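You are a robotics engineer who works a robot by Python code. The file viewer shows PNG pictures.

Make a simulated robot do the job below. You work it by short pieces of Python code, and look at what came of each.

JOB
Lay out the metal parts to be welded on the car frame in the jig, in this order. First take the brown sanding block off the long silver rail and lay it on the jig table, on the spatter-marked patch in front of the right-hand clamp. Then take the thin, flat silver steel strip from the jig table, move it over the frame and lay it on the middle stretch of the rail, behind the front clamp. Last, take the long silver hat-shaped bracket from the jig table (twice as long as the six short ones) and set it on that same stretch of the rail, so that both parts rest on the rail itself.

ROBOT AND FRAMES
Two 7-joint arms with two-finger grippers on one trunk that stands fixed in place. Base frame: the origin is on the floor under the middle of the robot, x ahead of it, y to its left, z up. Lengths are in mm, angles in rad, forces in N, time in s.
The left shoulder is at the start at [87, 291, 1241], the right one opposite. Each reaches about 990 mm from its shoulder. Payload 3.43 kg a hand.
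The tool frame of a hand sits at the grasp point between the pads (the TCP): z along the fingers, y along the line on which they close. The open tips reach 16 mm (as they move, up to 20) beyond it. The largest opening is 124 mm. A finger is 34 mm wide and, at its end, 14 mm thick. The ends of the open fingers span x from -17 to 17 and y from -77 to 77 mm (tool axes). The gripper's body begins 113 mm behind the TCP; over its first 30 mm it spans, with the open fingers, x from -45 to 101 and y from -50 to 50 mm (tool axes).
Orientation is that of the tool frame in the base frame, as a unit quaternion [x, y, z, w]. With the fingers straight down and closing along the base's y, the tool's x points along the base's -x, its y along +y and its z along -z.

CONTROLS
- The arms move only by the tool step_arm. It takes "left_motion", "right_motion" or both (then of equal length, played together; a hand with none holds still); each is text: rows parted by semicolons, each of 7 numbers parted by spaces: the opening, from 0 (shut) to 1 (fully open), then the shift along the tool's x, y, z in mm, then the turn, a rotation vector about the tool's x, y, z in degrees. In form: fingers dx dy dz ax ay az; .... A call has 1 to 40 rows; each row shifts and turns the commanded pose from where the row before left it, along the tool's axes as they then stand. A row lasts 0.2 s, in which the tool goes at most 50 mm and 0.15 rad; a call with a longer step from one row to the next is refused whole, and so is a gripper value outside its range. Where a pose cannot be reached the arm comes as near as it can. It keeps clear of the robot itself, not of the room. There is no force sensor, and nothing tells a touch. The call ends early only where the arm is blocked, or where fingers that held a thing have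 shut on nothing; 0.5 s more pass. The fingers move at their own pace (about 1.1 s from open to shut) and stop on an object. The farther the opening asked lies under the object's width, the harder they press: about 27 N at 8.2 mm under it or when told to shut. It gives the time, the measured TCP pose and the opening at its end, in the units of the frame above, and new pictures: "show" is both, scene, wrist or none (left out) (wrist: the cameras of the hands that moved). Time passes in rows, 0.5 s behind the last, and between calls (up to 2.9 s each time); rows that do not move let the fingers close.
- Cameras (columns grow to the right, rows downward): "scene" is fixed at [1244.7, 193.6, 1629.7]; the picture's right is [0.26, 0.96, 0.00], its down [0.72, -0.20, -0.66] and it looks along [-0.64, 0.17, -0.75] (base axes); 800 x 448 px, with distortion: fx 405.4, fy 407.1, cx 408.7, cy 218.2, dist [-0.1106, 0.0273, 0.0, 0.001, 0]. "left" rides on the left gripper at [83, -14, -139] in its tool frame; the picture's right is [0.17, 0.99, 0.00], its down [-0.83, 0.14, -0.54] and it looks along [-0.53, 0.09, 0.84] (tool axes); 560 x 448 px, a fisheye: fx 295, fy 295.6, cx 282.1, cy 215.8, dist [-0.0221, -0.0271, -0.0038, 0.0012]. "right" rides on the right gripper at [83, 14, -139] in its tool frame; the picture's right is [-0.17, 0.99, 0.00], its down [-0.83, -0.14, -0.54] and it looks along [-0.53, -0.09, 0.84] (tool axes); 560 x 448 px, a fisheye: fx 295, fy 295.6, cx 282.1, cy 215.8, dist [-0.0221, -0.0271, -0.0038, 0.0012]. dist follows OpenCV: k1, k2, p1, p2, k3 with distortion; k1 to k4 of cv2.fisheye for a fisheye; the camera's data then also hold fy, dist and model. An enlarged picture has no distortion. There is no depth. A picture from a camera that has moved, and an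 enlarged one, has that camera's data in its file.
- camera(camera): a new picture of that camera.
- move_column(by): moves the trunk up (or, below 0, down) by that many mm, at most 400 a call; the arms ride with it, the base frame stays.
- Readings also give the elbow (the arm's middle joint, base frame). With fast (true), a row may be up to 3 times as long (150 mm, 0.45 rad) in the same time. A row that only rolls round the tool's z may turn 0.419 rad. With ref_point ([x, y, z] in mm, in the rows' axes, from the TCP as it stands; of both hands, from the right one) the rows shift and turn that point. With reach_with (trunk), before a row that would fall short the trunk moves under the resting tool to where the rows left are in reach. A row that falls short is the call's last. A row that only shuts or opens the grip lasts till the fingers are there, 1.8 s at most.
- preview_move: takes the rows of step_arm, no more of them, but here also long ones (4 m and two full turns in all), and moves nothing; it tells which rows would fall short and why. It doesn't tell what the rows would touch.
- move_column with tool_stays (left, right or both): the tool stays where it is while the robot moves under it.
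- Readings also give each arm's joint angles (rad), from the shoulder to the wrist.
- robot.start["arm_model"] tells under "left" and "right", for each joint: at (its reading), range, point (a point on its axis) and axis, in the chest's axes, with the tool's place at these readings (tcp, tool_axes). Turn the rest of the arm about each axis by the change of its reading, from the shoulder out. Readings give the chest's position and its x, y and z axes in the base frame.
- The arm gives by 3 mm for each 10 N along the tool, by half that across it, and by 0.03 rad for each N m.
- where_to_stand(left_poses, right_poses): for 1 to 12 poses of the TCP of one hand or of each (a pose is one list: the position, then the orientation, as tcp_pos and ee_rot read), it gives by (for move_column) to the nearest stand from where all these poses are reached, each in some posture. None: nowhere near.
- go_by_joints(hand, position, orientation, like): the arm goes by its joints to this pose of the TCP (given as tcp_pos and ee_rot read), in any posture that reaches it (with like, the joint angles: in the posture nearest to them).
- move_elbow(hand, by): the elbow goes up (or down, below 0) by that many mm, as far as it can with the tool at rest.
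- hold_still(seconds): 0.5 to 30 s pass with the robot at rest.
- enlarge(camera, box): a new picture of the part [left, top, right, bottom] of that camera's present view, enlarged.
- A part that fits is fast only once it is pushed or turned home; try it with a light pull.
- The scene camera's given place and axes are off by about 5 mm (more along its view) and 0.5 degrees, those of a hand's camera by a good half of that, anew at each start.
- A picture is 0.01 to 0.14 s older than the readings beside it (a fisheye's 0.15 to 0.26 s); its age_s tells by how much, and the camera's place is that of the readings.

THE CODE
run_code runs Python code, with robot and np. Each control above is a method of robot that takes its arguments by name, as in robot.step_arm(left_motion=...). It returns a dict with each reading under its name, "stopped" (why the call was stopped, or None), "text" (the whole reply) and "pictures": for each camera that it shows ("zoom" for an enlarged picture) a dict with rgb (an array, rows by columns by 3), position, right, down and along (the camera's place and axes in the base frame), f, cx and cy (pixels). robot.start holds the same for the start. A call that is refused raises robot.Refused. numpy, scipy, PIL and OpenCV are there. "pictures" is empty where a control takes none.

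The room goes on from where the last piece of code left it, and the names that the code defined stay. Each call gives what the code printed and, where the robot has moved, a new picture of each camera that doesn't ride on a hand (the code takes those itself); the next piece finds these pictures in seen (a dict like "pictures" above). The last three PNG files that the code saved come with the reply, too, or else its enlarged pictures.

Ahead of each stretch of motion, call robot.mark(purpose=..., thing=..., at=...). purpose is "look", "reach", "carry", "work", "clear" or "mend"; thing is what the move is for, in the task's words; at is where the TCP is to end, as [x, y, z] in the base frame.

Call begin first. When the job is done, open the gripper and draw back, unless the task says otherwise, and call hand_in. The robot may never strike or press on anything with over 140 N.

Request:
begin()

```text
The code runs in /workdir/runs/start0.
clock: 0.0
left_tcp_pos: [474.1, 528.6, 1182.1]
left_ee_rot: [0.001, 1.0, 0.0, -0.001]
left_finger_gap: 124.3
left_joint angles: [0.293, 2.34, 0.337, 1.759, -1.4, 0.724, 2.058]
left_elbow: [186.2, 560.0, 1503.2]
right_tcp_pos: [431.2, 43.6, 1175.6]
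right_ee_rot: [0.0, 1.0, -0.001, 0.001]
right_finger_gap: 124.0
right_joint angles: [2.889, -0.045, -1.679, 1.672, -1.325, 0.754, -2.941]
right_elbow: [360.6, -240.7, 1504.7]
trunk travel left (down, up): [-397.0, 194.0]
chest position: [68.9, -0.1, 1250.8]
chest axes: [[0.8569, 0.0, -0.5155], [0.0, 1.0, 0.0], [0.5155, 0.0, 0.8569]]
at 0 s; pictures: scene
```

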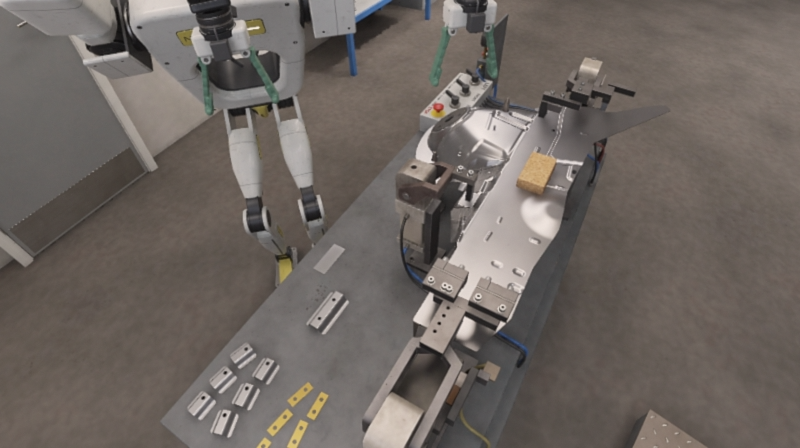

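```python
from PIL import Image
import cv2, json
print({k:(v if k not in ('pictures',) else None) for k,v in robot.start.items()})
def save(p,name):
    Image.fromarray(p['rgb']).save(name)
r=robot.camera(camera='left'); L0=r['pictures']['left']; save(L0,'l0.png')
r=robot.camera(camera='right'); R0=r['pictures']['right']; save(R0,'r0.png')
print({k:v for k,v in L0.items() if k!='rgb'})
r=robot.camera(camera='scene'); S0=r['pictures']['scene']; 
Image.fromarray(S0['rgb']).resize((1600,896),Image.LANCZOS).save('s0.png')
print({k:v for k,v in S0.items() if k!='rgb'})
```

```text
{'stopped': None, 'text': 'clock: 0.0\nleft_tcp_pos: [474.1, 528.6, 1182.1]\nleft_ee_rot: [0.001, 1.0, 0.0, -0.001]\nleft_finger_gap: 124.3\nleft_joint angles: [0.293, 2.34, 0.337, 1.759, -1.4, 0.724, 2.058]\nleft_elbow: [186.2, 560.0, 1503.2]\nright_tcp_pos: [431.2, 43.6, 1175.6]\nright_ee_rot: [0.0, 1.0, -0.001, 0.001]\nright_finger_gap: 124.0\nright_joint angles: [2.889, -0.045, -1.679, 1.672, -1.325, 0.754, -2.941]\nright_elbow: [360.6, -240.7, 1504.7]\ntrunk travel left (down, up): [-397.0, 194.0]\nchest position: [68.9, -0.1, 1250.8]\nchest axes: [[0.8569, 0.0, -0.5155], [0.0, 1.0, 0.0], [0.5155, 0.0, 0.8569]]', 'clock': 0.0, 'left_tcp_pos': [474.1, 528.6, 1182.1], 'left_ee_rot': [0.001, 1.0, 0.0, -0.001], 'left_finger_gap': 124.3, 'left_joint angles': [0.293, 2.34, 0.337, 1.759, -1.4, 0.724, 2.058], 'left_elbow': [186.2, 560.0, 1503.2], 'right_tcp_pos': [431.2, 43.6, 1175.6], 'right_ee_rot': [0.0, 1.0, -0.001, 0.001], 'right_finger_gap': 124.0, 'right_joint angles': [2.889, -0.045, -1.679, 1.672, -1.325, 0.754, -2.941], 'right_elbow': [360.6, -240.7, 1504.7], 'trunk travel left (down, up)': [-397.0, 194.0], 'chest position': [68.9, -0.1, 1250.8], 'chest axes': [[0.8569, 0.0, -0.5155], [0.0,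 1.0, 0.0], [0.5155, 0.0, 0.8569]], 'pictures': None, 'arm_model': {'left': {'at': [0.29304, 2.34101, 0.33755, 1.75929, -1.39906, 0.72431, 2.05792], 'range': [[-1.15192, 2.96706], [-0.40143, 2.56563], [-2.56563, 2.56563], [0.03491, 2.51327], [-1.46608, 1.46608], [-2.00713, 2.00713], [-3.00197, 3.00197]], 'point': [[20.0, 216.1, 0.0], [20.0, 291.0, 0.0], [-3.2, 373.8, 77.0], [-30.6, 559.7, 272.6], [203.8, 481.7, 397.4], [256.1, 528.7, 358.7], [284.5, 528.7, 311.6]], 'axis': [[0.0, -1.0, 0.0], [0.9574, 0.0, 0.2889], [0.2012, -0.7177, -0.6666], [0.5128, 0.657, -0.5526], [0.0412, -0.6618, -0.7485], [-0.7573, 0.468, -0.4555], [-0.5155, -0.0001, 0.8569]], 'slides': [False, False, False, False, False, False, False], 'tcp': [382.4, 528.8, 148.8], 'tool_axes': [[-0.8569, 0.0, -0.5155], [-0.0001, 1.0, 0.0001], [0.5155, 0.0001, -0.8569]]}, 'right': {'at': [2.88887, -0.04573, -1.67848, 1.6715, -1.32436, 0.75451, -2.94123], 'range': [[-1.15192, 2.96706], [-0.40143, 2.56563], [-2.56563, 2.56563], [0.03491, 2.51327], [-1.46608, 1.46608], [-2.00713, 2.00713], [-3.00197, 3.00197]], 'point': [[20.0, -216.0, 0.0], [20.0, -291.0, 0.0], [48.8, -285.7, 111.7], [119.1, -241.5, 369.9], [145.9, 33.6, 354.4], [222.2, 44.5, 332.2], [250.6, 44.5, 285.1]], 'axis': [[0.0, -1.0, 0.0], [0.9682, 0.0, -0.2501], [0.2498, 0.0457, 0.9672], [-0.9638, 0.1074, 0.2439], [0.2579, 0.1454, 0.9552], [-0.1701, 0.98, -0.1032], [0.5163, -0.0006, -0.8564]], 'slides': [False, False, False, False, False, False, False], 'tcp': [348.7, 44.3, 122.4], 'tool_axes': [[-0.8564, 0.0, -0.5163], [0.0003, 1.0, -0.0005], [0.5163, -0.0006, -0.8564]]}}}
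{'position': array([ 390.3,  515.5, 1321.7]), 'right': array([-1.664e-01,  9.861e-01, -4.000e-04]), 'down': array([0.8304, 0.1404, 0.5392]), 'along': array([ 0.5317,  0.0895, -0.8422]), 'f': 295.0, 'cx': 282.1, 'cy': 215.8, 'fy': 295.6, 'dist': array([-0.0221, -0.0271, -0.0038,  0.0012]), 'model': 'fisheye', 'age_s': 0.234}
{'position': array([1244.7,  193.6, 1629.7]), 'right': array([0.2643, 0.9645, 0.    ]), 'down': array([ 0.723 , -0.1981, -0.6618]), 'along': array([-0.6383,  0.1749, -0.7497]), 'f': 405.4, 'cx': 408.7, 'cy': 218.2, 'fy': 407.1, 'dist': array([-0.1106,  0.0273,  0.    ,  0.001 ,  0.    ]), 'model': 'radial', 'age_s': 0.02}
at 0 s; pictures: l0.png, r0.png, s0.png
```

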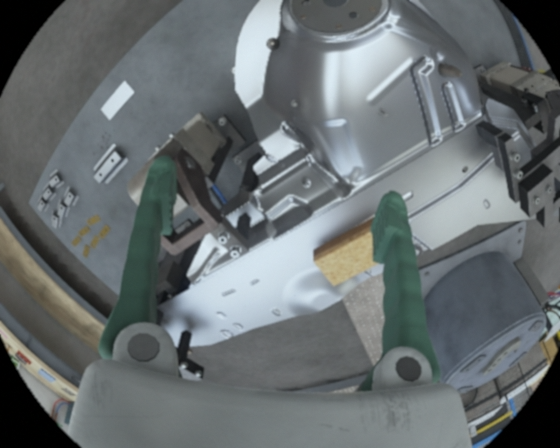

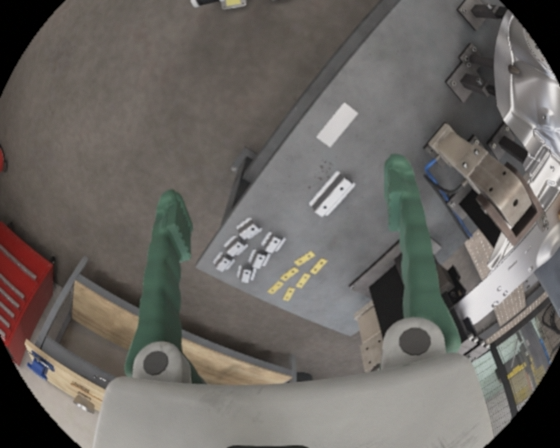

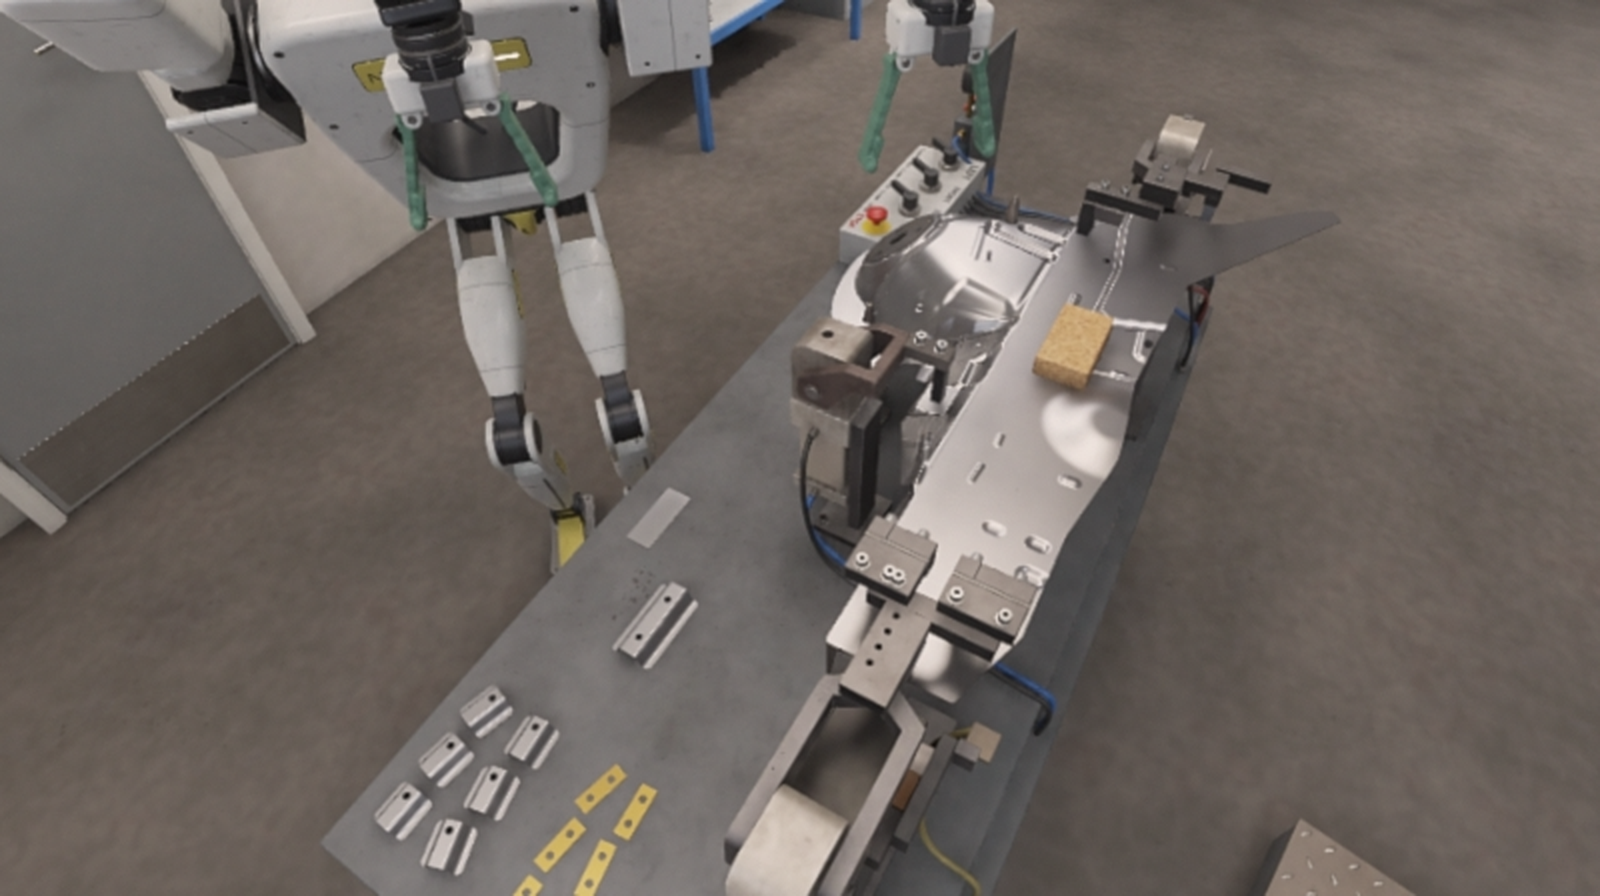

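```python
def enl(cam,box,name):
    r=robot.enlarge(camera=cam,box=box); p=r['pictures']['zoom']; save(p,name); 
    print(name,p['rgb'].shape,{k:(np.round(v,4).tolist() if isinstance(v,np.ndarray) else v) for k,v in p.items() if k!='rgb'})
    return p
Z1=enl('scene',[270,230,390,350],'z1.png')
Z2=enl('right',[280,85,400,235],'z2.png')
Z3=enl('scene',[380,100,620,340],'z3.png')
```

```text
z1.png (448, 800, 3) {'position': [1244.7, 193.6, 1629.7], 'right': [0.2643, 0.9645, 0.0], 'down': [0.723, -0.1981, -0.6618], 'along': [-0.6383, 0.1749, -0.7497], 'f': 1478.0, 'cx': 693.4, 'cy': -42.8, 'age_s': 0.02}
z2.png (560, 560, 3) {'position': [347.5, 58.6, 1313.8], 'right': [0.1644, 0.9864, 0.0003], 'down': [0.8294, -0.1383, 0.5412], 'along': [0.5339, -0.0887, -0.8409], 'f': 964.8, 'cx': 60.6, 'cy': 493.2, 'age_s': 0.198}
z3.png (448, 800, 3) {'position': [1244.7, 193.6, 1629.7], 'right': [0.2643, 0.9645, 0.0], 'down': [0.723, -0.1981, -0.6618], 'along': [-0.6383, 0.1749, -0.7497], 'f': 731.5, 'cx': 228.1, 'cy': 220.5, 'age_s': 0.02}
at 0 s; pictures: z1.png, z2.png, z3.png
```

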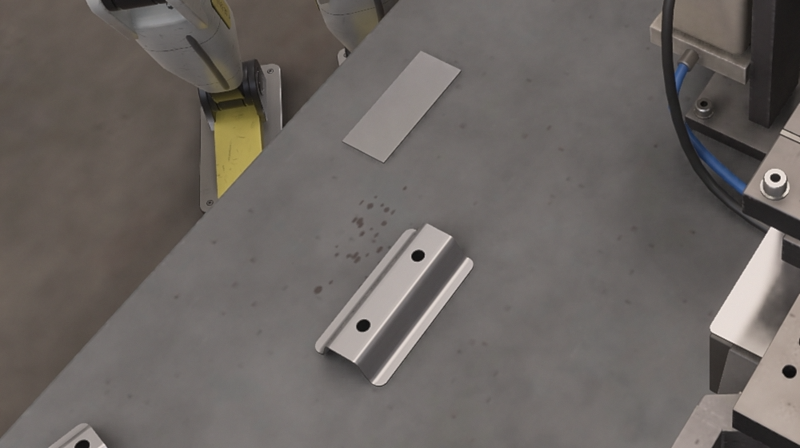

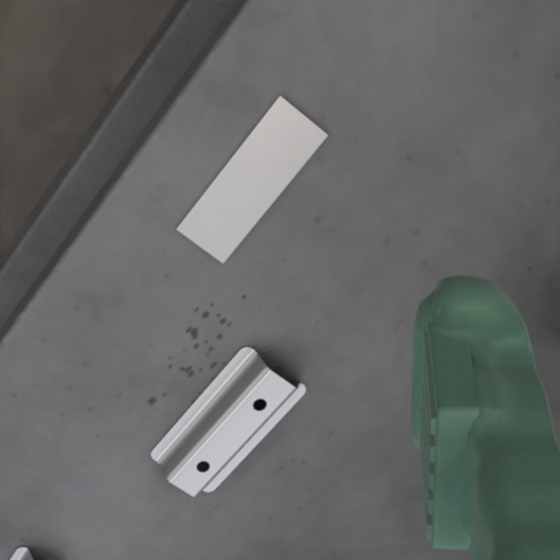

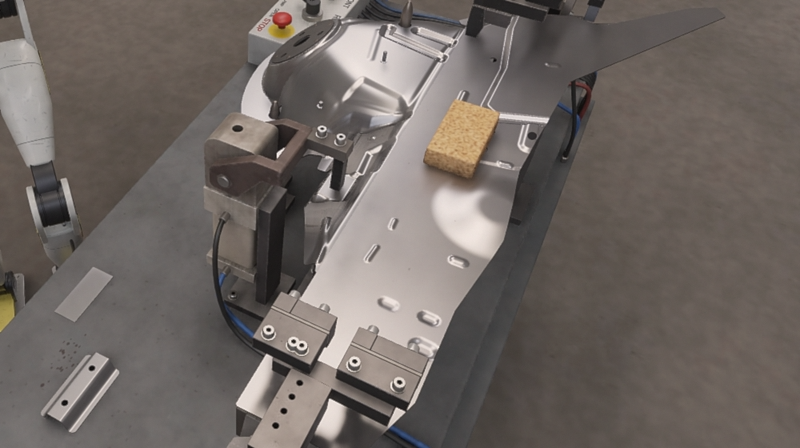

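```python
def ray(p,uv):
    uv=np.array(uv,float)
    fx=p['f']; fy=p.get('fy',fx)
    K=np.array([[fx,0,p['cx']],[0,fy,p['cy']],[0,0,1]])
    m=p.get('model')
    if m=='fisheye':
        xy=cv2.fisheye.undistortPoints(uv.reshape(1,1,2),K,np.array(p['dist'],float).reshape(4,1)).ravel()
    elif m=='radial':
        xy=cv2.undistortPointsIter(uv.reshape(1,1,2),K,np.array(p['dist'],float),None,None,(3,100,1e-9)).ravel()
    else:
        xy=np.array([(uv[0]-p['cx'])/fx,(uv[1]-p['cy'])/fy])
    d=np.array(p['right'])*xy[0]+np.array(p['down'])*xy[1]+np.array(p['along'])
    return np.array(p['position'],float),d/np.linalg.norm(d)
def proj(p,X):
    X=np.atleast_2d(np.array(X,float))-np.array(p['position'])
    c=np.stack([X@np.array(p['right']),X@np.array(p['down']),X@np.array(p['along'])],1)
    fx=p['f']; fy=p.get('fy',fx)
    K=np.array([[fx,0,p['cx']],[0,fy,p['cy']],[0,0,1]])
    m=p.get('model')
    if m=='fisheye':
        uv=cv2.fisheye.projectPoints(c.reshape(-1,1,3),np.zeros(3),np.zeros(3),K,np.array(p['dist'],float))[0]
    else:
        uv=cv2.projectPoints(c.reshape(-1,1,3),np.zeros(3),np.zeros(3),K,np.array(p['dist'],float) if m else None)[0]
    return uv.reshape(-1,2)
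def tri(*obs):
    A=np.zeros((3,3));b=np.zeros(3);rs=[]
    for p,uv in obs:
        o,d=ray(p,uv); M=np.eye(3)-np.outer(d,d); A+=M; b+=M@o; rs.append((o,M))
    X=np.linalg.solve(A,b)
    return X,[float(np.linalg.norm(M@(X-o))) for o,M in rs]
def onz(p,uv,z):
    o,d=ray(p,uv); return o+d*(z-o[2])/d[2]
np.set_printoptions(precision=1,suppress=True)
pairs={'strip far-left':((421,51),(280,96)),'strip far right':((461,69),(328,135)),'strip near right':((383,162),(224,263)),'strip near left':((343,142),(177,229)),
'hole far':((418,255.5),(259.5,404.5)),'hole near':((363,325.5),(203,466.5)),'spot':((317.5,289.5),(152,400.5)),'spot2':((404.5,188),(244,297)),'spot3':((370,206),(205,314.5))}
for k,(a,b) in pairs.items():
    X,e=tri((Z1,a),(Z2,b)); print(k,X,np.round(e,1))
Z4=enl('left',[290,190,410,310],'z4.png')
Z5=enl('scene',[495,135,585,215],'z5.png')
Z6=enl('left',[150,130,400,380],'z6.png')
```

```text
strip far-left [482.5 173.6 687.8] [1.7 1.7]
strip far right [510.  201.7 689.2] [1.6 1.6]
strip near right [581.6 131.2 689.5] [0.9 0.9]
strip near left [554.  103.2 687.7] [1.5 1.5]
hole far [680.8 146.  709.7] [1. 1.]
hole near [724.8 102.2 710.2] [0.8 0.8]
spot [676.2  72.2 688.8] [1. 1.]
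spot2 [608.1 143.3 688.3] [1.2 1.2]
spot3 [616.6 116.2 687.8] [1.4 1.4]
z4.png (560, 560, 3) {'position': [390.3, 515.5, 1321.7], 'right': [-0.1664, 0.9861, -0.0004], 'down': [0.8304, 0.1404, 0.5392], 'along': [0.5317, 0.0895, -0.8422], 'f': 1219.5, 'cx': -33.2, 'cy': 119.2, 'age_s': 0.234}
z5.png (448, 800, 3) {'position': [1244.7, 193.6, 1629.7], 'right': [0.2643, 0.9645, 0.0], 'down': [0.723, -0.1981, -0.6618], 'along': [-0.6383, 0.1749, -0.7497], 'f': 2221.2, 'cx': -332.3, 'cy': 465.3, 'age_s': 0.02}
z6.png (560, 560, 3) {'position': [390.3, 515.5, 1321.7], 'right': [-0.1664, 0.9861, -0.0004], 'down': [0.8304, 0.1404, 0.5392], 'along': [0.5317, 0.0895, -0.8422], 'f': 534.4, 'cx': 298.7, 'cy': 181.3, 'age_s': 0.234}
at 0 s; pictures: z4.png, z5.png, z6.png
```

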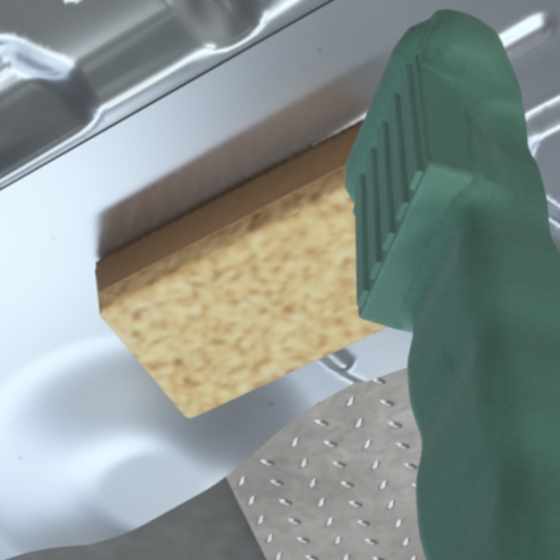

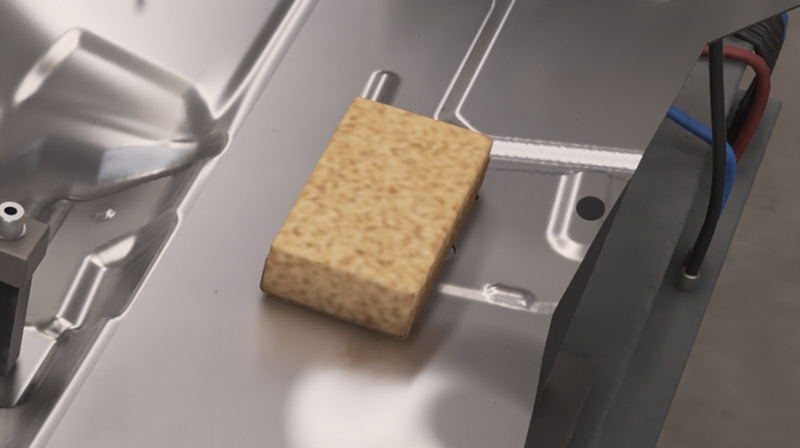

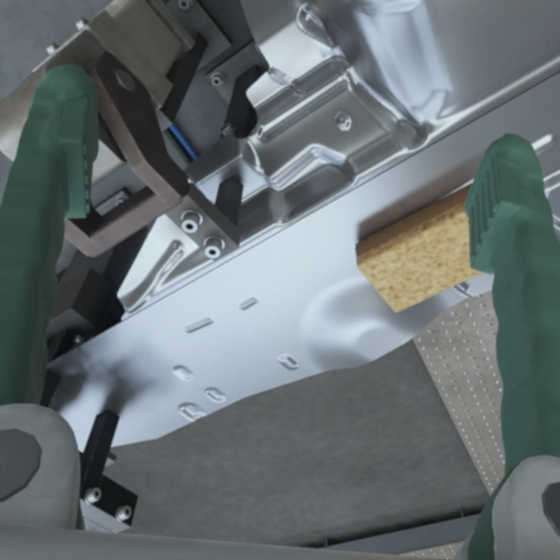

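```python
for k,(a,b) in {'blkA':((272,245),(101,314)),'blkB':((418,292),(190,419)),'blkA low':((261,289),(97,263)),'dent':((506,295),(340,360)),'rib':((384,72),(545,17))}.items():
    X,e=tri((Z5,a),(Z4,b)); print(k,X,np.round(e,1))
for k,(a,b) in {'s1':((393,224),(248,304)),'s2':((372,253),(200,325)),'s3':((457,261),(288,362)),'s4':((389,303),(183,373)),'s5':((428,318),(215,395)),'bolt1':((322,131),(191,224)),'bolt2':((340,138),(213,249)),'stud':((320,104),(344,122))}.items():
    X,e=tri((Z3,a),(Z6,b)); print(k,X,np.round(e,1))
Z7=enl('scene',[430,170,580,300],'z7.png')
Z8=enl('scene',[490,50,680,200],'z8.png')
Z9=enl('right',[380,0,560,330],'z9.png')
```

```text
blkA [ 662.   609.4 1004.7] [1.5 1.5]
blkB [ 704.6  652.5 1006.5] [1.6 1.6]
blkA low [661.  610.4 978.4] [1.7 1.7]
dent [691.  710.6 978.3] [0.4 0.4]
rib [540.6 730.6 975. ] [1.8 1.8]
s1 [745.8 530.9 976.8] [2. 2.]
s2 [780.1 490.  976.7] [1.8 1.8]
s3 [817.1 578.2 977.4] [1.6 1.6]
s4 [850.3 479.  978.2] [2.7 2.7]
s5 [879.4 512.2 978.2] [1.7 1.7]
bolt1 [ 622.3  481.5 1029.3] [2. 2.]
bolt2 [ 641.1  498.  1030.2] [1.8 1.8]
stud [534.7 545.  996.8] [27.5 27.5]
z7.png (448, 800, 3) {'position': [1244.7, 193.6, 1629.7], 'right': [0.2643, 0.9645, 0.0], 'down': [0.723, -0.1981, -0.6618], 'along': [-0.6383, 0.1749, -0.7497], 'f': 1372.1, 'cx': 67.3, 'cy': 165.8, 'age_s': 0.02}
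z8.png (448, 800, 3) {'position': [1244.7, 193.6, 1629.7], 'right': [0.2643, 0.9645, 0.0], 'down': [0.723, -0.1981, -0.6618], 'along': [-0.6383, 0.1749, -0.7497], 'f': 1131.8, 'cx': -117.9, 'cy': 498.8, 'age_s': 0.02}
z9.png (560, 560, 3) {'position': [347.5, 58.6, 1313.8], 'right': [0.1644, 0.9864, 0.0003], 'down': [0.8294, -0.1383, 0.5412], 'along': [0.5339, -0.0887, -0.8409], 'f': 194.5, 'cx': 142.7, 'cy': 416.9, 'age_s': 0.198}
at 0 s; pictures: z7.png, z8.png, z9.png
```

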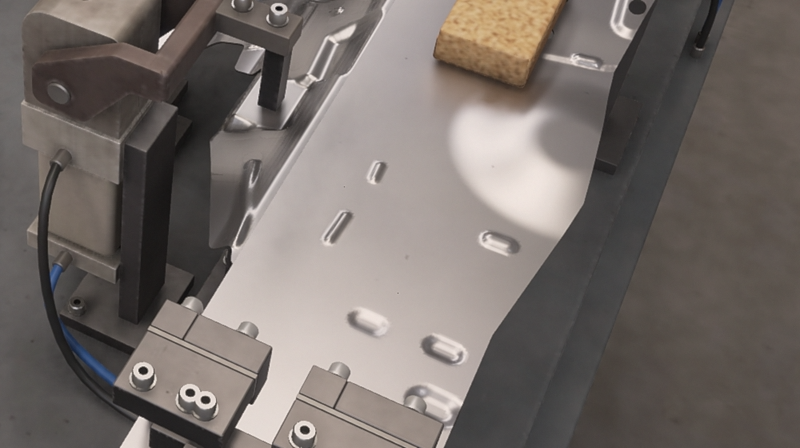

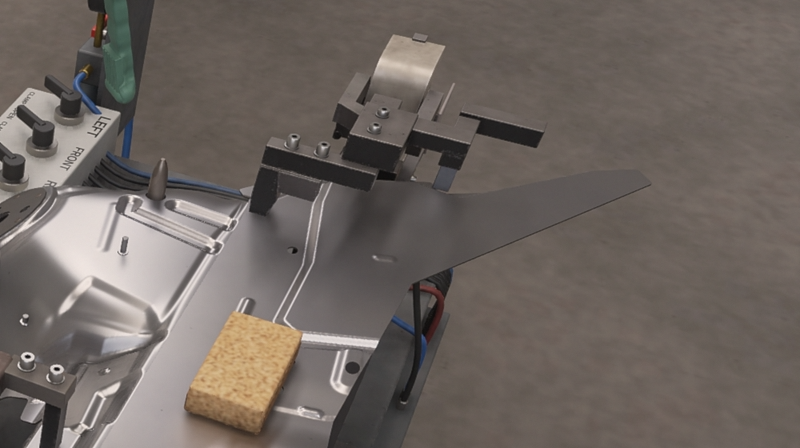

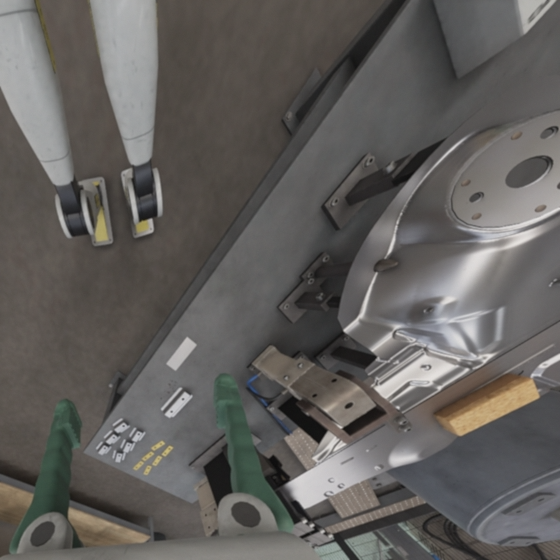

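```python
s2=np.sqrt(.5)
U=np.array([s2,-s2,0]);V=np.array([s2,s2,0]);Zv=np.array([0,0,1.])
def J(X): X=np.array(X,float); return np.array([X@U,X@V,X[2]])
def B(u,v,z): return u*U+v*V+z*Zv
def ortho(p,z,u0,u1,v0,v1,s=2.,name=None,step=50):
    us=np.arange(u0,u1,1/s);vs=np.arange(v1,v0,-1/s)
    uu,vv=np.meshgrid(us,vs)
    X=uu[...,None]*U+vv[...,None]*V+z*Zv
    uv=proj(p,X.reshape(-1,3)).reshape(*uu.shape,2).astype(np.float32)
    im=cv2.remap(np.ascontiguousarray(p['rgb']),uv[...,0],uv[...,1],cv2.INTER_CUBIC)
    if step:
      ov=im.copy()
      for u in range(int(np.ceil(u0/step)*step),int(u1),step):
        x=int(round((u-u0)*s)); cv2.line(ov,(x,0),(x,im.shape[0]),(0,255,255),1)
      for v in range(int(np.ceil(v0/step)*step),int(v1),step):
        y=int(round((v1-v)*s)); cv2.line(ov,(0,y),(im.shape[1],y),(0,255,255),1)
      im=cv2.addWeighted(ov,.3,im,.7,0)
      for u in range(int(np.ceil(u0/step)*step),int(u1),step): cv2.putText(im,str(u),(int((u-u0)*s)+2,12),0,.4,(255,255,0),1)
      for v in range(int(np.ceil(v0/step)*step),int(v1),step): cv2.putText(im,str(v),(2,int((v1-v)*s)-2),0,.4,(255,255,0),1)
    if name: Image.fromarray(im).save(name)
    return im
Za=robot.enlarge(camera='scene',box=[400,90,640,330])['pictures']['zoom']
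ortho(Za,977,-300,450,680,1100,1.8,'o1.png')
Zb=robot.enlarge(camera='scene',box=[200,190,480,448])['pictures']['zoom']
ortho(Zb,688,50,750,380,850,1.8,'o2.png')
ortho(L0,977,-300,450,600,1100,1.8,'o3.png')
for uv in [(272,245),(418,292),(493,138),(357,97)]: print(onz(Z5,uv,1005.5),J(onz(Z5,uv,1005.5)))
for k,(a,b) in pairs.items():
    X,e=tri((Z1,a),(Z2,b)); print(k,J(X))
```

```text
[ 662.4  610.6 1005.5] [  36.7  900.1 1005.5]
[ 703.3  655.1 1005.5] [  34.1  960.6 1005.5]
[ 625.8  731.9 1005.5] [ -75.   960.1 1005.5]
[ 585.2  688.2 1005.5] [ -72.8  900.4 1005.5]
strip far-left [218.4 463.9 687.8]
strip far right [218.  503.3 689.2]
strip near right [318.5 504.  689.5]
strip near left [318.8 464.8 687.7]
hole far [378.2 584.6 709.7]
hole near [440.2 584.8 710.2]
spot [427.1 529.2 688.8]
spot2 [328.7 531.3 688.3]
spot3 [353.8 518.2 687.8]
at 0 s; pictures: o1.png, o2.png, o3.png
```

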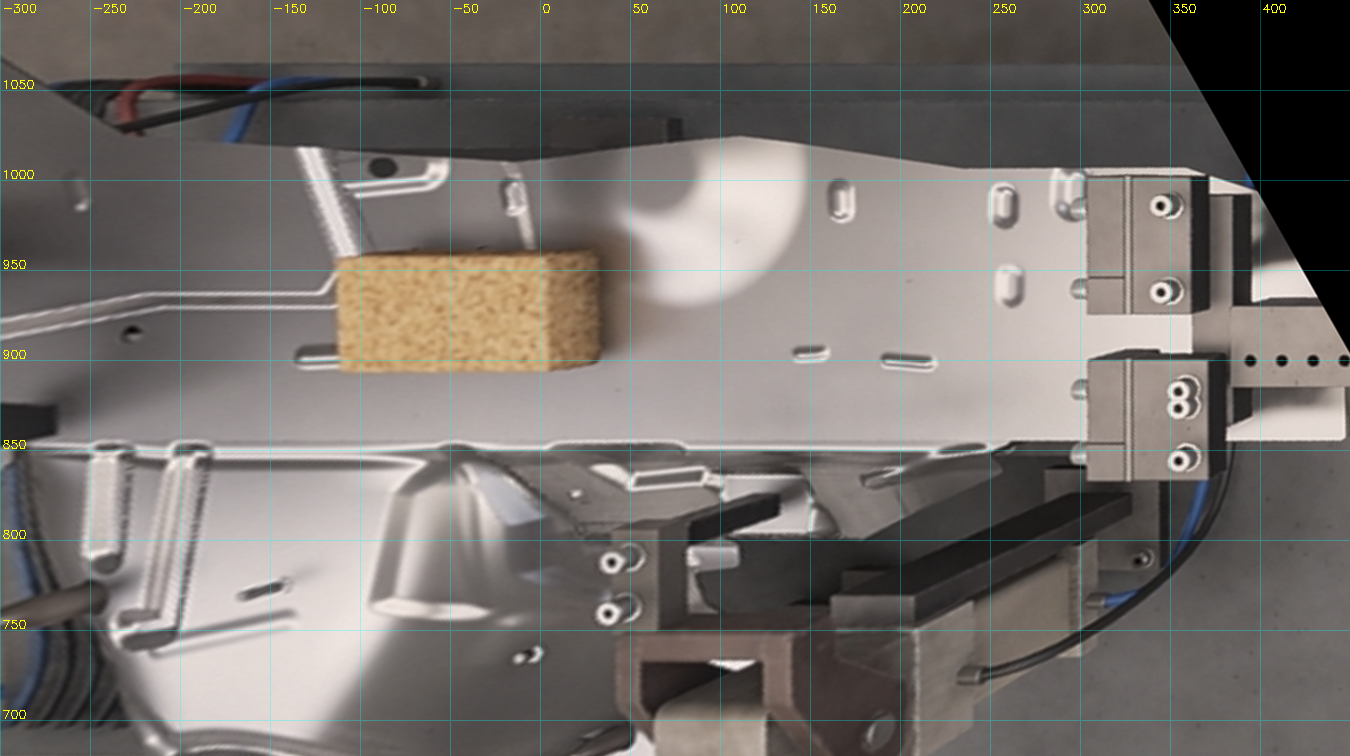

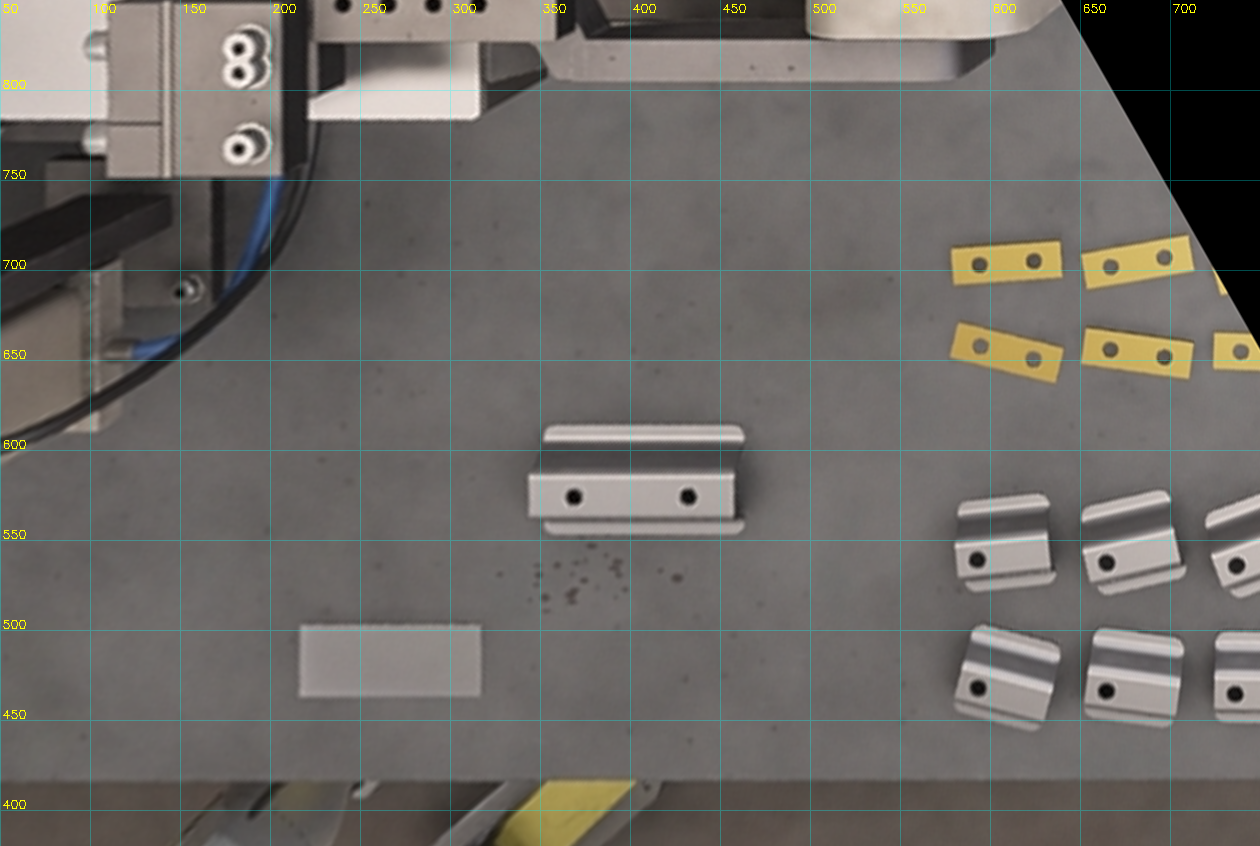

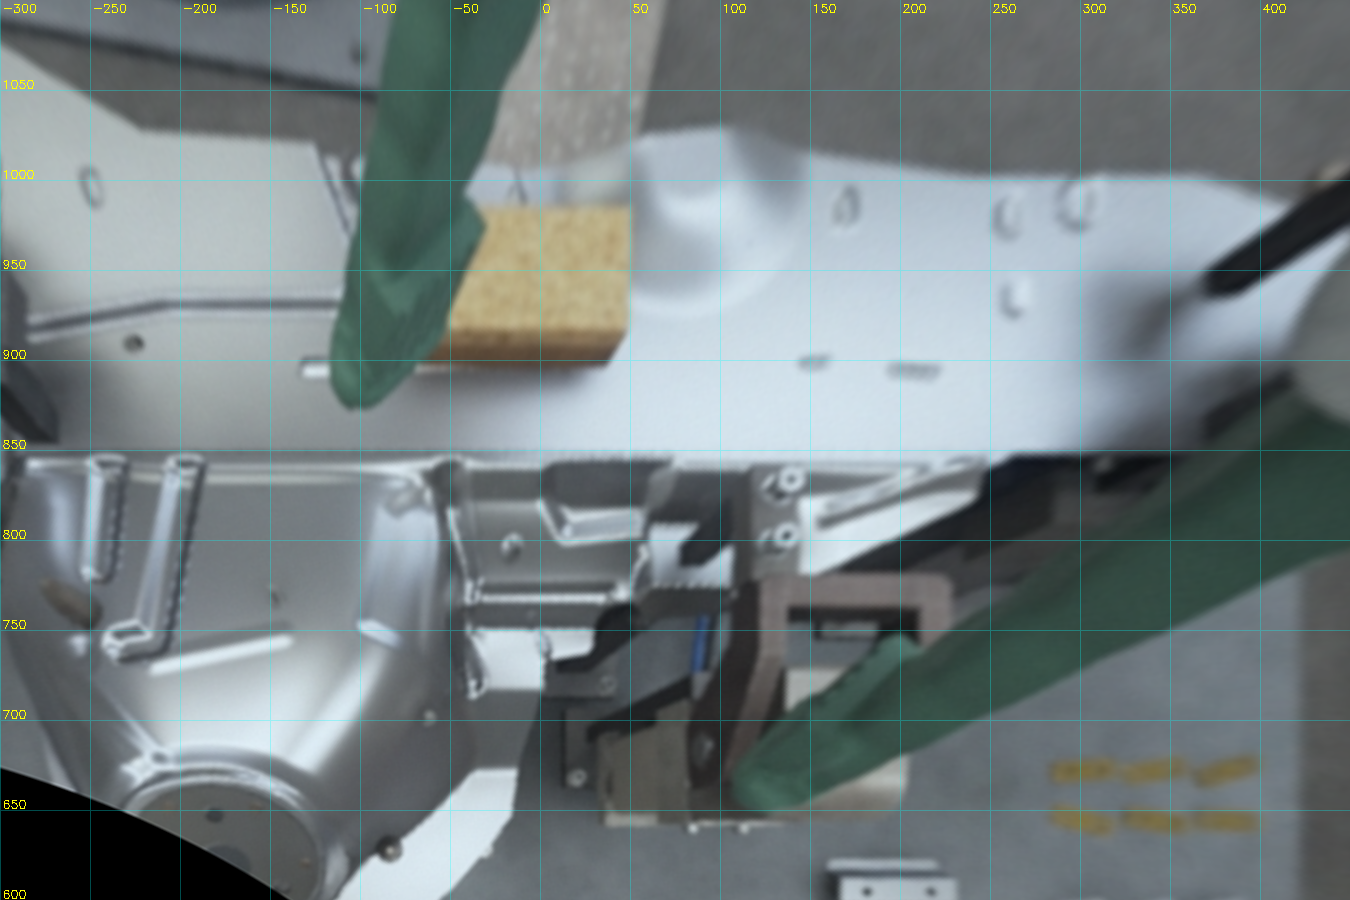

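```python
Zf=enl('scene',[410,0,530,100],'z1.png')
Zg=enl('scene',[170,0,310,130],'z2.png')
Zh=enl('scene',[380,145,490,275],'z3.png')
```

```text
z1.png (448, 800, 3) {'position': [1244.7, 193.6, 1629.7], 'right': [0.2643, 0.9645, 0.0], 'down': [0.723, -0.1981, -0.6618], 'along': [-0.6383, 0.1749, -0.7497], 'f': 1689.0, 'cx': 134.6, 'cy': 942.8, 'age_s': 0.02}
z2.png (448, 800, 3) {'position': [1244.7, 193.6, 1629.7], 'right': [0.2643, 0.9645, 0.0], 'down': [0.723, -0.1981, -0.6618], 'along': [-0.6383, 0.1749, -0.7497], 'f': 1260.5, 'cx': 953.7, 'cy': 724.4, 'age_s': 0.02}
z3.png (448, 800, 3) {'position': [1244.7, 193.6, 1629.7], 'right': [0.2643, 0.9645, 0.0], 'down': [0.723, -0.1981, -0.6618], 'along': [-0.6383, 0.1749, -0.7497], 'f': 1392.6, 'cx': 308.9, 'cy': 252.3, 'age_s': 0.02}
at 0 s; pictures: z1.png, z2.png, z3.png
```

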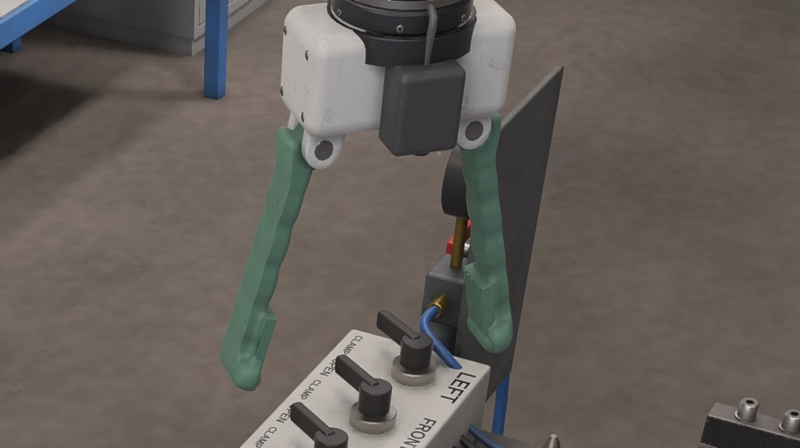

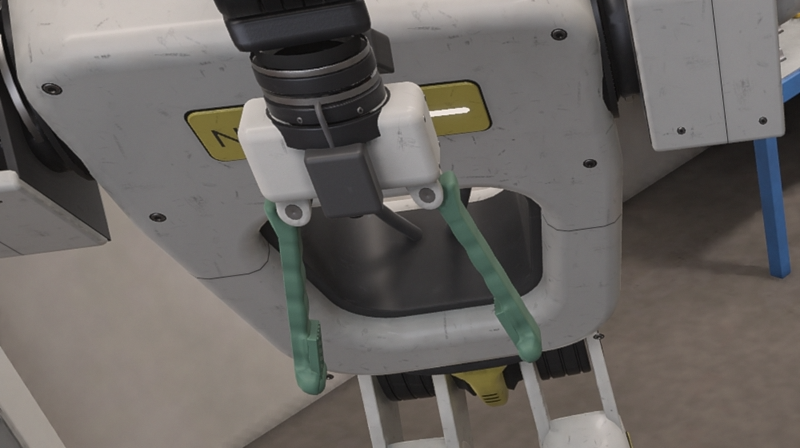

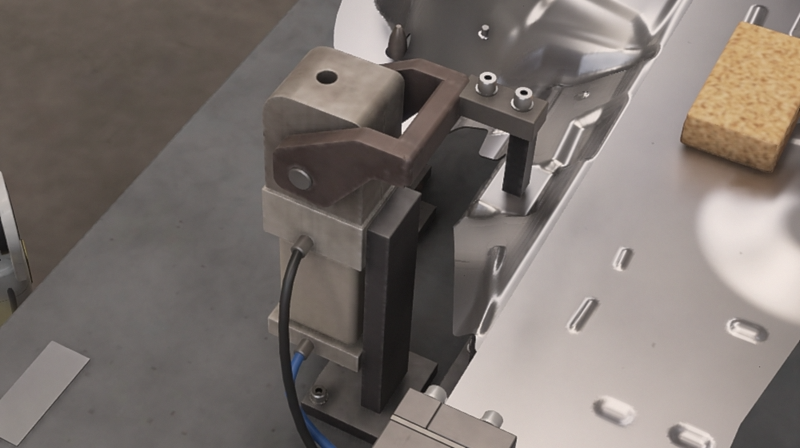

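```python
Zi=enl('scene',[300,280,355,340],'z4.png')
Zj=enl('right',[302,160,362,220],'z5.png')
Zk=enl('right',[308,95,368,155],'z6.png')
```

```text
z4.png (448, 800, 3) {'position': [1244.7, 193.6, 1629.7], 'right': [0.2643, 0.9645, 0.0], 'down': [0.723, -0.1981, -0.6618], 'along': [-0.6383, 0.1749, -0.7497], 'f': 2944.9, 'cx': 998.2, 'cy': -449.5, 'age_s': 0.02}
z5.png (560, 560, 3) {'position': [347.5, 58.6, 1313.8], 'right': [0.1644, 0.9864, 0.0003], 'down': [0.8294, -0.1383, 0.5412], 'along': [0.5339, -0.0887, -0.8409], 'f': 2089.0, 'cx': -85.4, 'cy': 470.2, 'age_s': 0.198}
z6.png (560, 560, 3) {'position': [347.5, 58.6, 1313.8], 'right': [0.1644, 0.9864, 0.0003], 'down': [0.8294, -0.1383, 0.5412], 'along': [0.5339, -0.0887, -0.8409], 'f': 2089.0, 'cx': -149.2, 'cy': 969.3, 'age_s': 0.198}
at 0 s; pictures: z4.png, z5.png, z6.png
```

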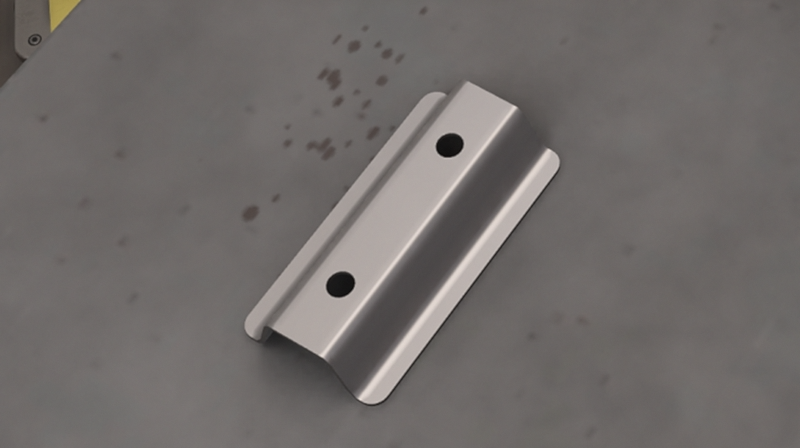

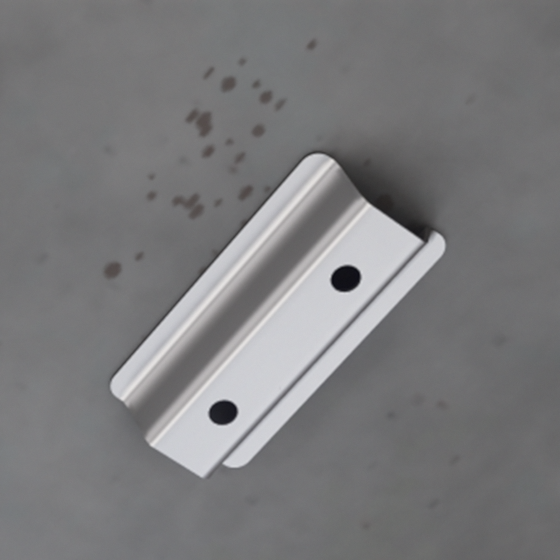

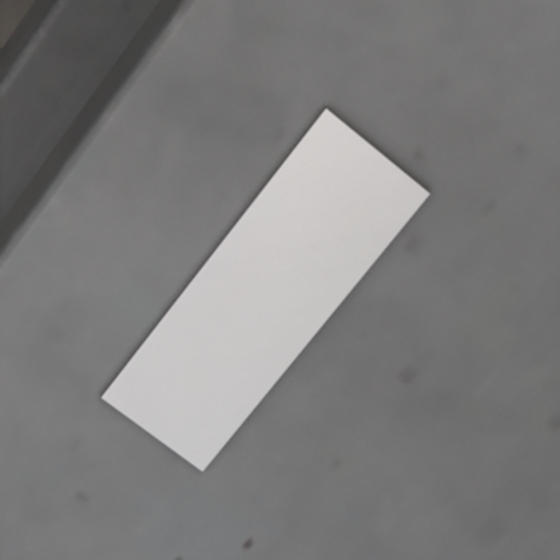

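```python
Zl=enl('left',[130,145,200,245],'z1.png')
Zm=enl('left',[355,180,425,280],'z2.png')
Zn=enl('scene',[190,70,290,125],'z3.png')
```

```text
z1.png (560, 560, 3) {'position': [390.3, 515.5, 1321.7], 'right': [-0.1664, 0.9861, -0.0004], 'down': [0.8304, 0.1404, 0.5392], 'along': [0.5317, 0.0895, -0.8422], 'f': 1463.1, 'cx': 918.9, 'cy': 398.8, 'age_s': 0.234}
z2.png (560, 560, 3) {'position': [390.3, 515.5, 1321.7], 'right': [-0.1664, 0.9861, -0.0004], 'down': [0.8304, 0.1404, 0.5392], 'along': [0.5317, 0.0895, -0.8422], 'f': 1488.5, 'cx': -311.1, 'cy': 198.2, 'age_s': 0.234}
z3.png (448, 800, 3) {'position': [1244.7, 193.6, 1629.7], 'right': [0.2643, 0.9645, 0.0], 'down': [0.723, -0.1981, -0.6618], 'along': [-0.6383, 0.1749, -0.7497], 'f': 2974.8, 'cx': 1685.3, 'cy': 1137.9, 'age_s': 0.02}
at 0 s; pictures: z1.png, z2.png, z3.png
```

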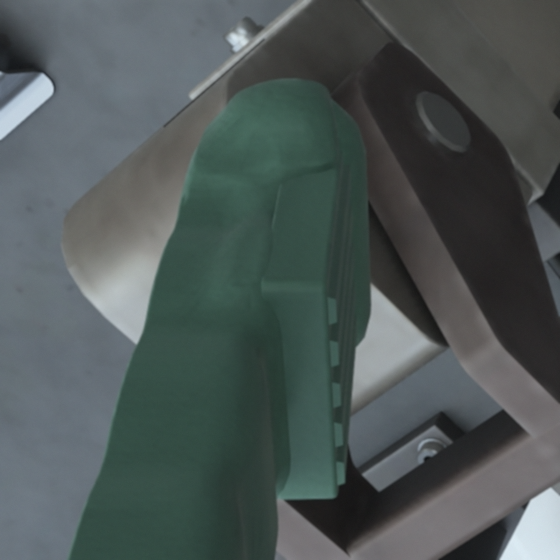

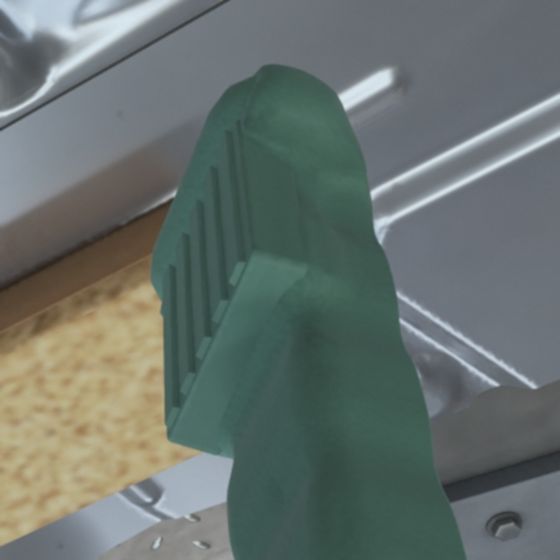

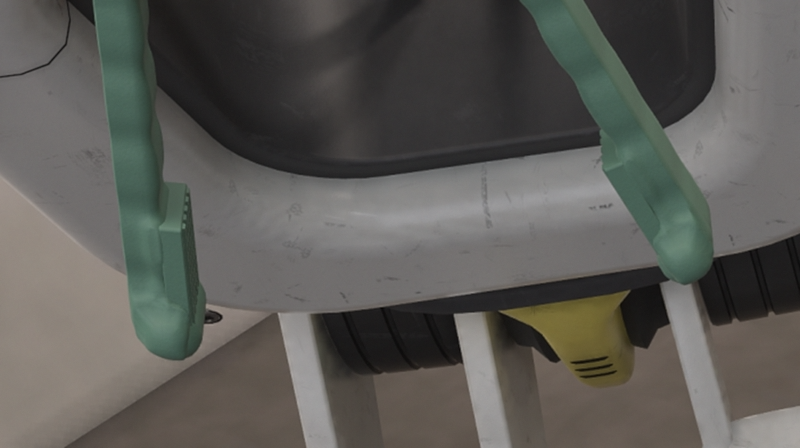

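```python
from scipy.spatial.transform import Rotation as Rot, Slerp
dots=[(312,45),(242,62),(209,73),(228,84),(257,84),(266,97),(280,104),(204,122),(192,115),(258,131),(208,152),(229,142),(240,157),(152,180),(152,196),(180,202),(195,205),(218,203),(246,193),(268,190),(113,270),(140,257),(385,200)]
D=np.array([J(onz(Zj,d,688)) for d in dots]); print(D[:,:2].T, D.mean(0))
for k,(a,b) in {'top far-left front':((467,82),(369,203)),'top far-left back':((518,108),(426,243)),'top right front':((270,327),(149,443)),'top right back':((325,360),(207,479))}.items():
    X,e=tri((Zi,a),(Zj,b)); print(k,J(X),np.round(e,1))
Zc=enl('right',[415,110,560,260],'z1.png')
Zd=enl('left',[230,0,420,120],'z2.png')
Rg=np.stack([-U,V,-Zv],1); qg=Rot.from_matrix(Rg).as_quat(); print(qg)
poses=[list(B(*p))+list(qg) for p in [(-19,930,1005),(382,510,716),(268,484,707),(408,584,712),(50,885,997),(160,885,1000),(330,560,1120)]]
print(robot.where_to_stand(left_poses=poses)['text'])
for uv in [(144,346),(409,367)]:
    o,d=ray(L0,uv); t=(474.1-20-o[0])/d[0]; print(o+t*d-np.array([474.1,528.6,1182.1]))
for uv in [(324,150),(474,130)]:
    o,d=ray(Zf,uv); t=(474.1+20-o[0])/d[0]; print(o+t*d-np.array([474.1,528.6,1182.1]))
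```

```text
[[329.6 346.7 355.6 355.  349.6 351.3 350.5 369.4 369.8 361.7 376.7 370.1
  372.  395.  399.4 395.8 393.7 388.8 380.7 375.6 428.2 419.2 356. ]
 [530.7 516.5 510.3 517.6 525.2 530.4 535.6 519.8 515.1 535.9 527.5 530.8
  537.1 519.  522.6 531.5 536.2 541.9 547.1 552.2 529.2 533.5 585.9]] [373.5 531.8 688. ]
top far-left front [353.9 573.7 708. ] [1.3 1.3]
top far-left back [353.8 597.  709.7] [0.7 0.7]
top right front [464.4 573.1 708.8] [1.3 1.3]
top right back [464.4 597.7 709.8] [0.5 0.5]
z1.png (560, 560, 3) {'position': [347.5, 58.6, 1313.8], 'right': [0.1644, 0.9864, 0.0003], 'down': [0.8294, -0.1383, 0.5412], 'along': [0.5339, -0.0887, -0.8409], 'f': 445.4, 'cx': -218.0, 'cy': 372.3, 'age_s': 0.198}
z2.png (560, 560, 3) {'position': [390.3, 515.5, 1321.7], 'right': [-0.1664, 0.9861, -0.0004], 'down': [0.8304, 0.1404, 0.5392], 'along': [0.5317, 0.0895, -0.8422], 'f': 617.0, 'cx': 140.2, 'cy': 712.2, 'age_s': 0.234}
[0.4 0.9 0.  0. ]
by: None
[-20.  -36.3 105.9]
[-20.   32.8 105.7]
[ 20.  -37.3 100. ]
[ 20.   38.3 100.7]
at 0 s; pictures: scene, z1.png, z2.png
```

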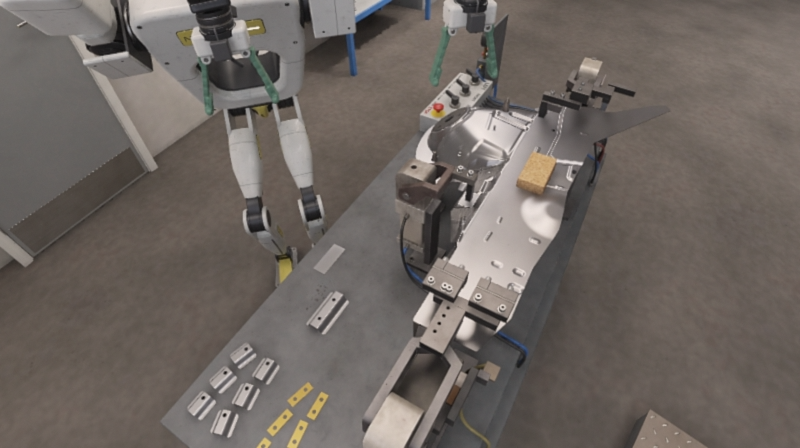

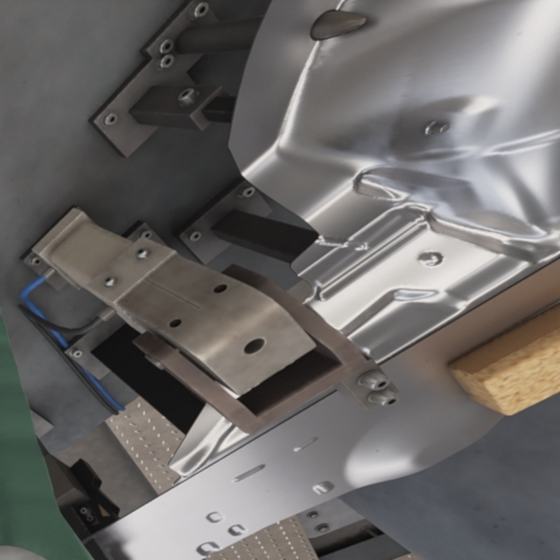

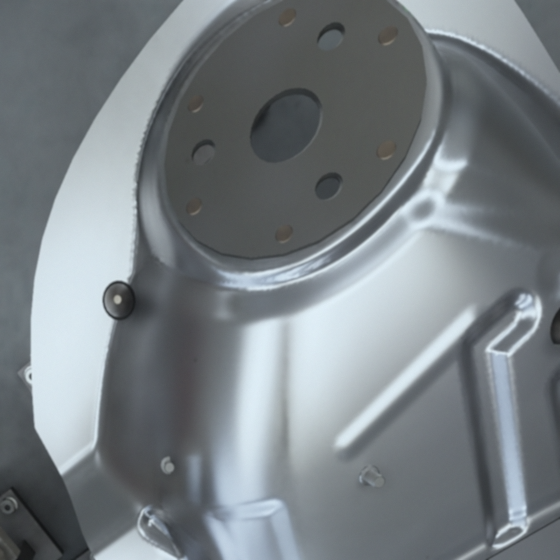

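```python
X,e=tri((Zh,(326,77)),(Zc,(254,346))); print('clamp top',J(X),X,e)
names=['block','patch','strip','bracket','railA','railB','via']
Rg2=np.stack([U,-V,-Zv],1); qg2=Rot.from_matrix(Rg2).as_quat()
for n,p in zip(names,poses):
    out=[]
    for q in (qg,qg2):
        pp=[[float(x) for x in list(p[:3])+list(q)]]
        out.append(robot.where_to_stand(left_poses=pp)['text']); out.append('R '+robot.where_to_stand(right_poses=pp)['text'])
    print(n,np.array(p[:3]),out)
```

```text
clamp top [ 130.4  681.1 1014.2] [ 573.8  389.4 1014.2] [0.3234651653585333, 0.3234651653584057]
block [ 644.2  671.  1005. ] ['by: 0.0', 'R by: None', 'by: 0.0', 'R by: None']
patch [630.7  90.5 716. ] ['by: -100.0', 'R by: None', 'by: -100.0', 'R by: None']
strip [531.7 152.7 707. ] ['by: 0.0', 'R by: None', 'by: 0.0', 'R by: None']
bracket [701.4 124.5 712. ] ['by: -300.0', 'R by: None', 'by: -300.0', 'R by: None']
railA [661.1 590.4 997. ] ['by: -100.0', 'R by: None', 'by: -100.0', 'R by: None']
railB [ 738.9  512.7 1000. ] ['by: None', 'R by: None', 'by: 0.0', 'R by: None']
via [ 629.3  162.6 1120. ] ['by: 0.0', 'R by: None', 'by: 0.0', 'R by: None']
at 0 s; pictures: scene
```

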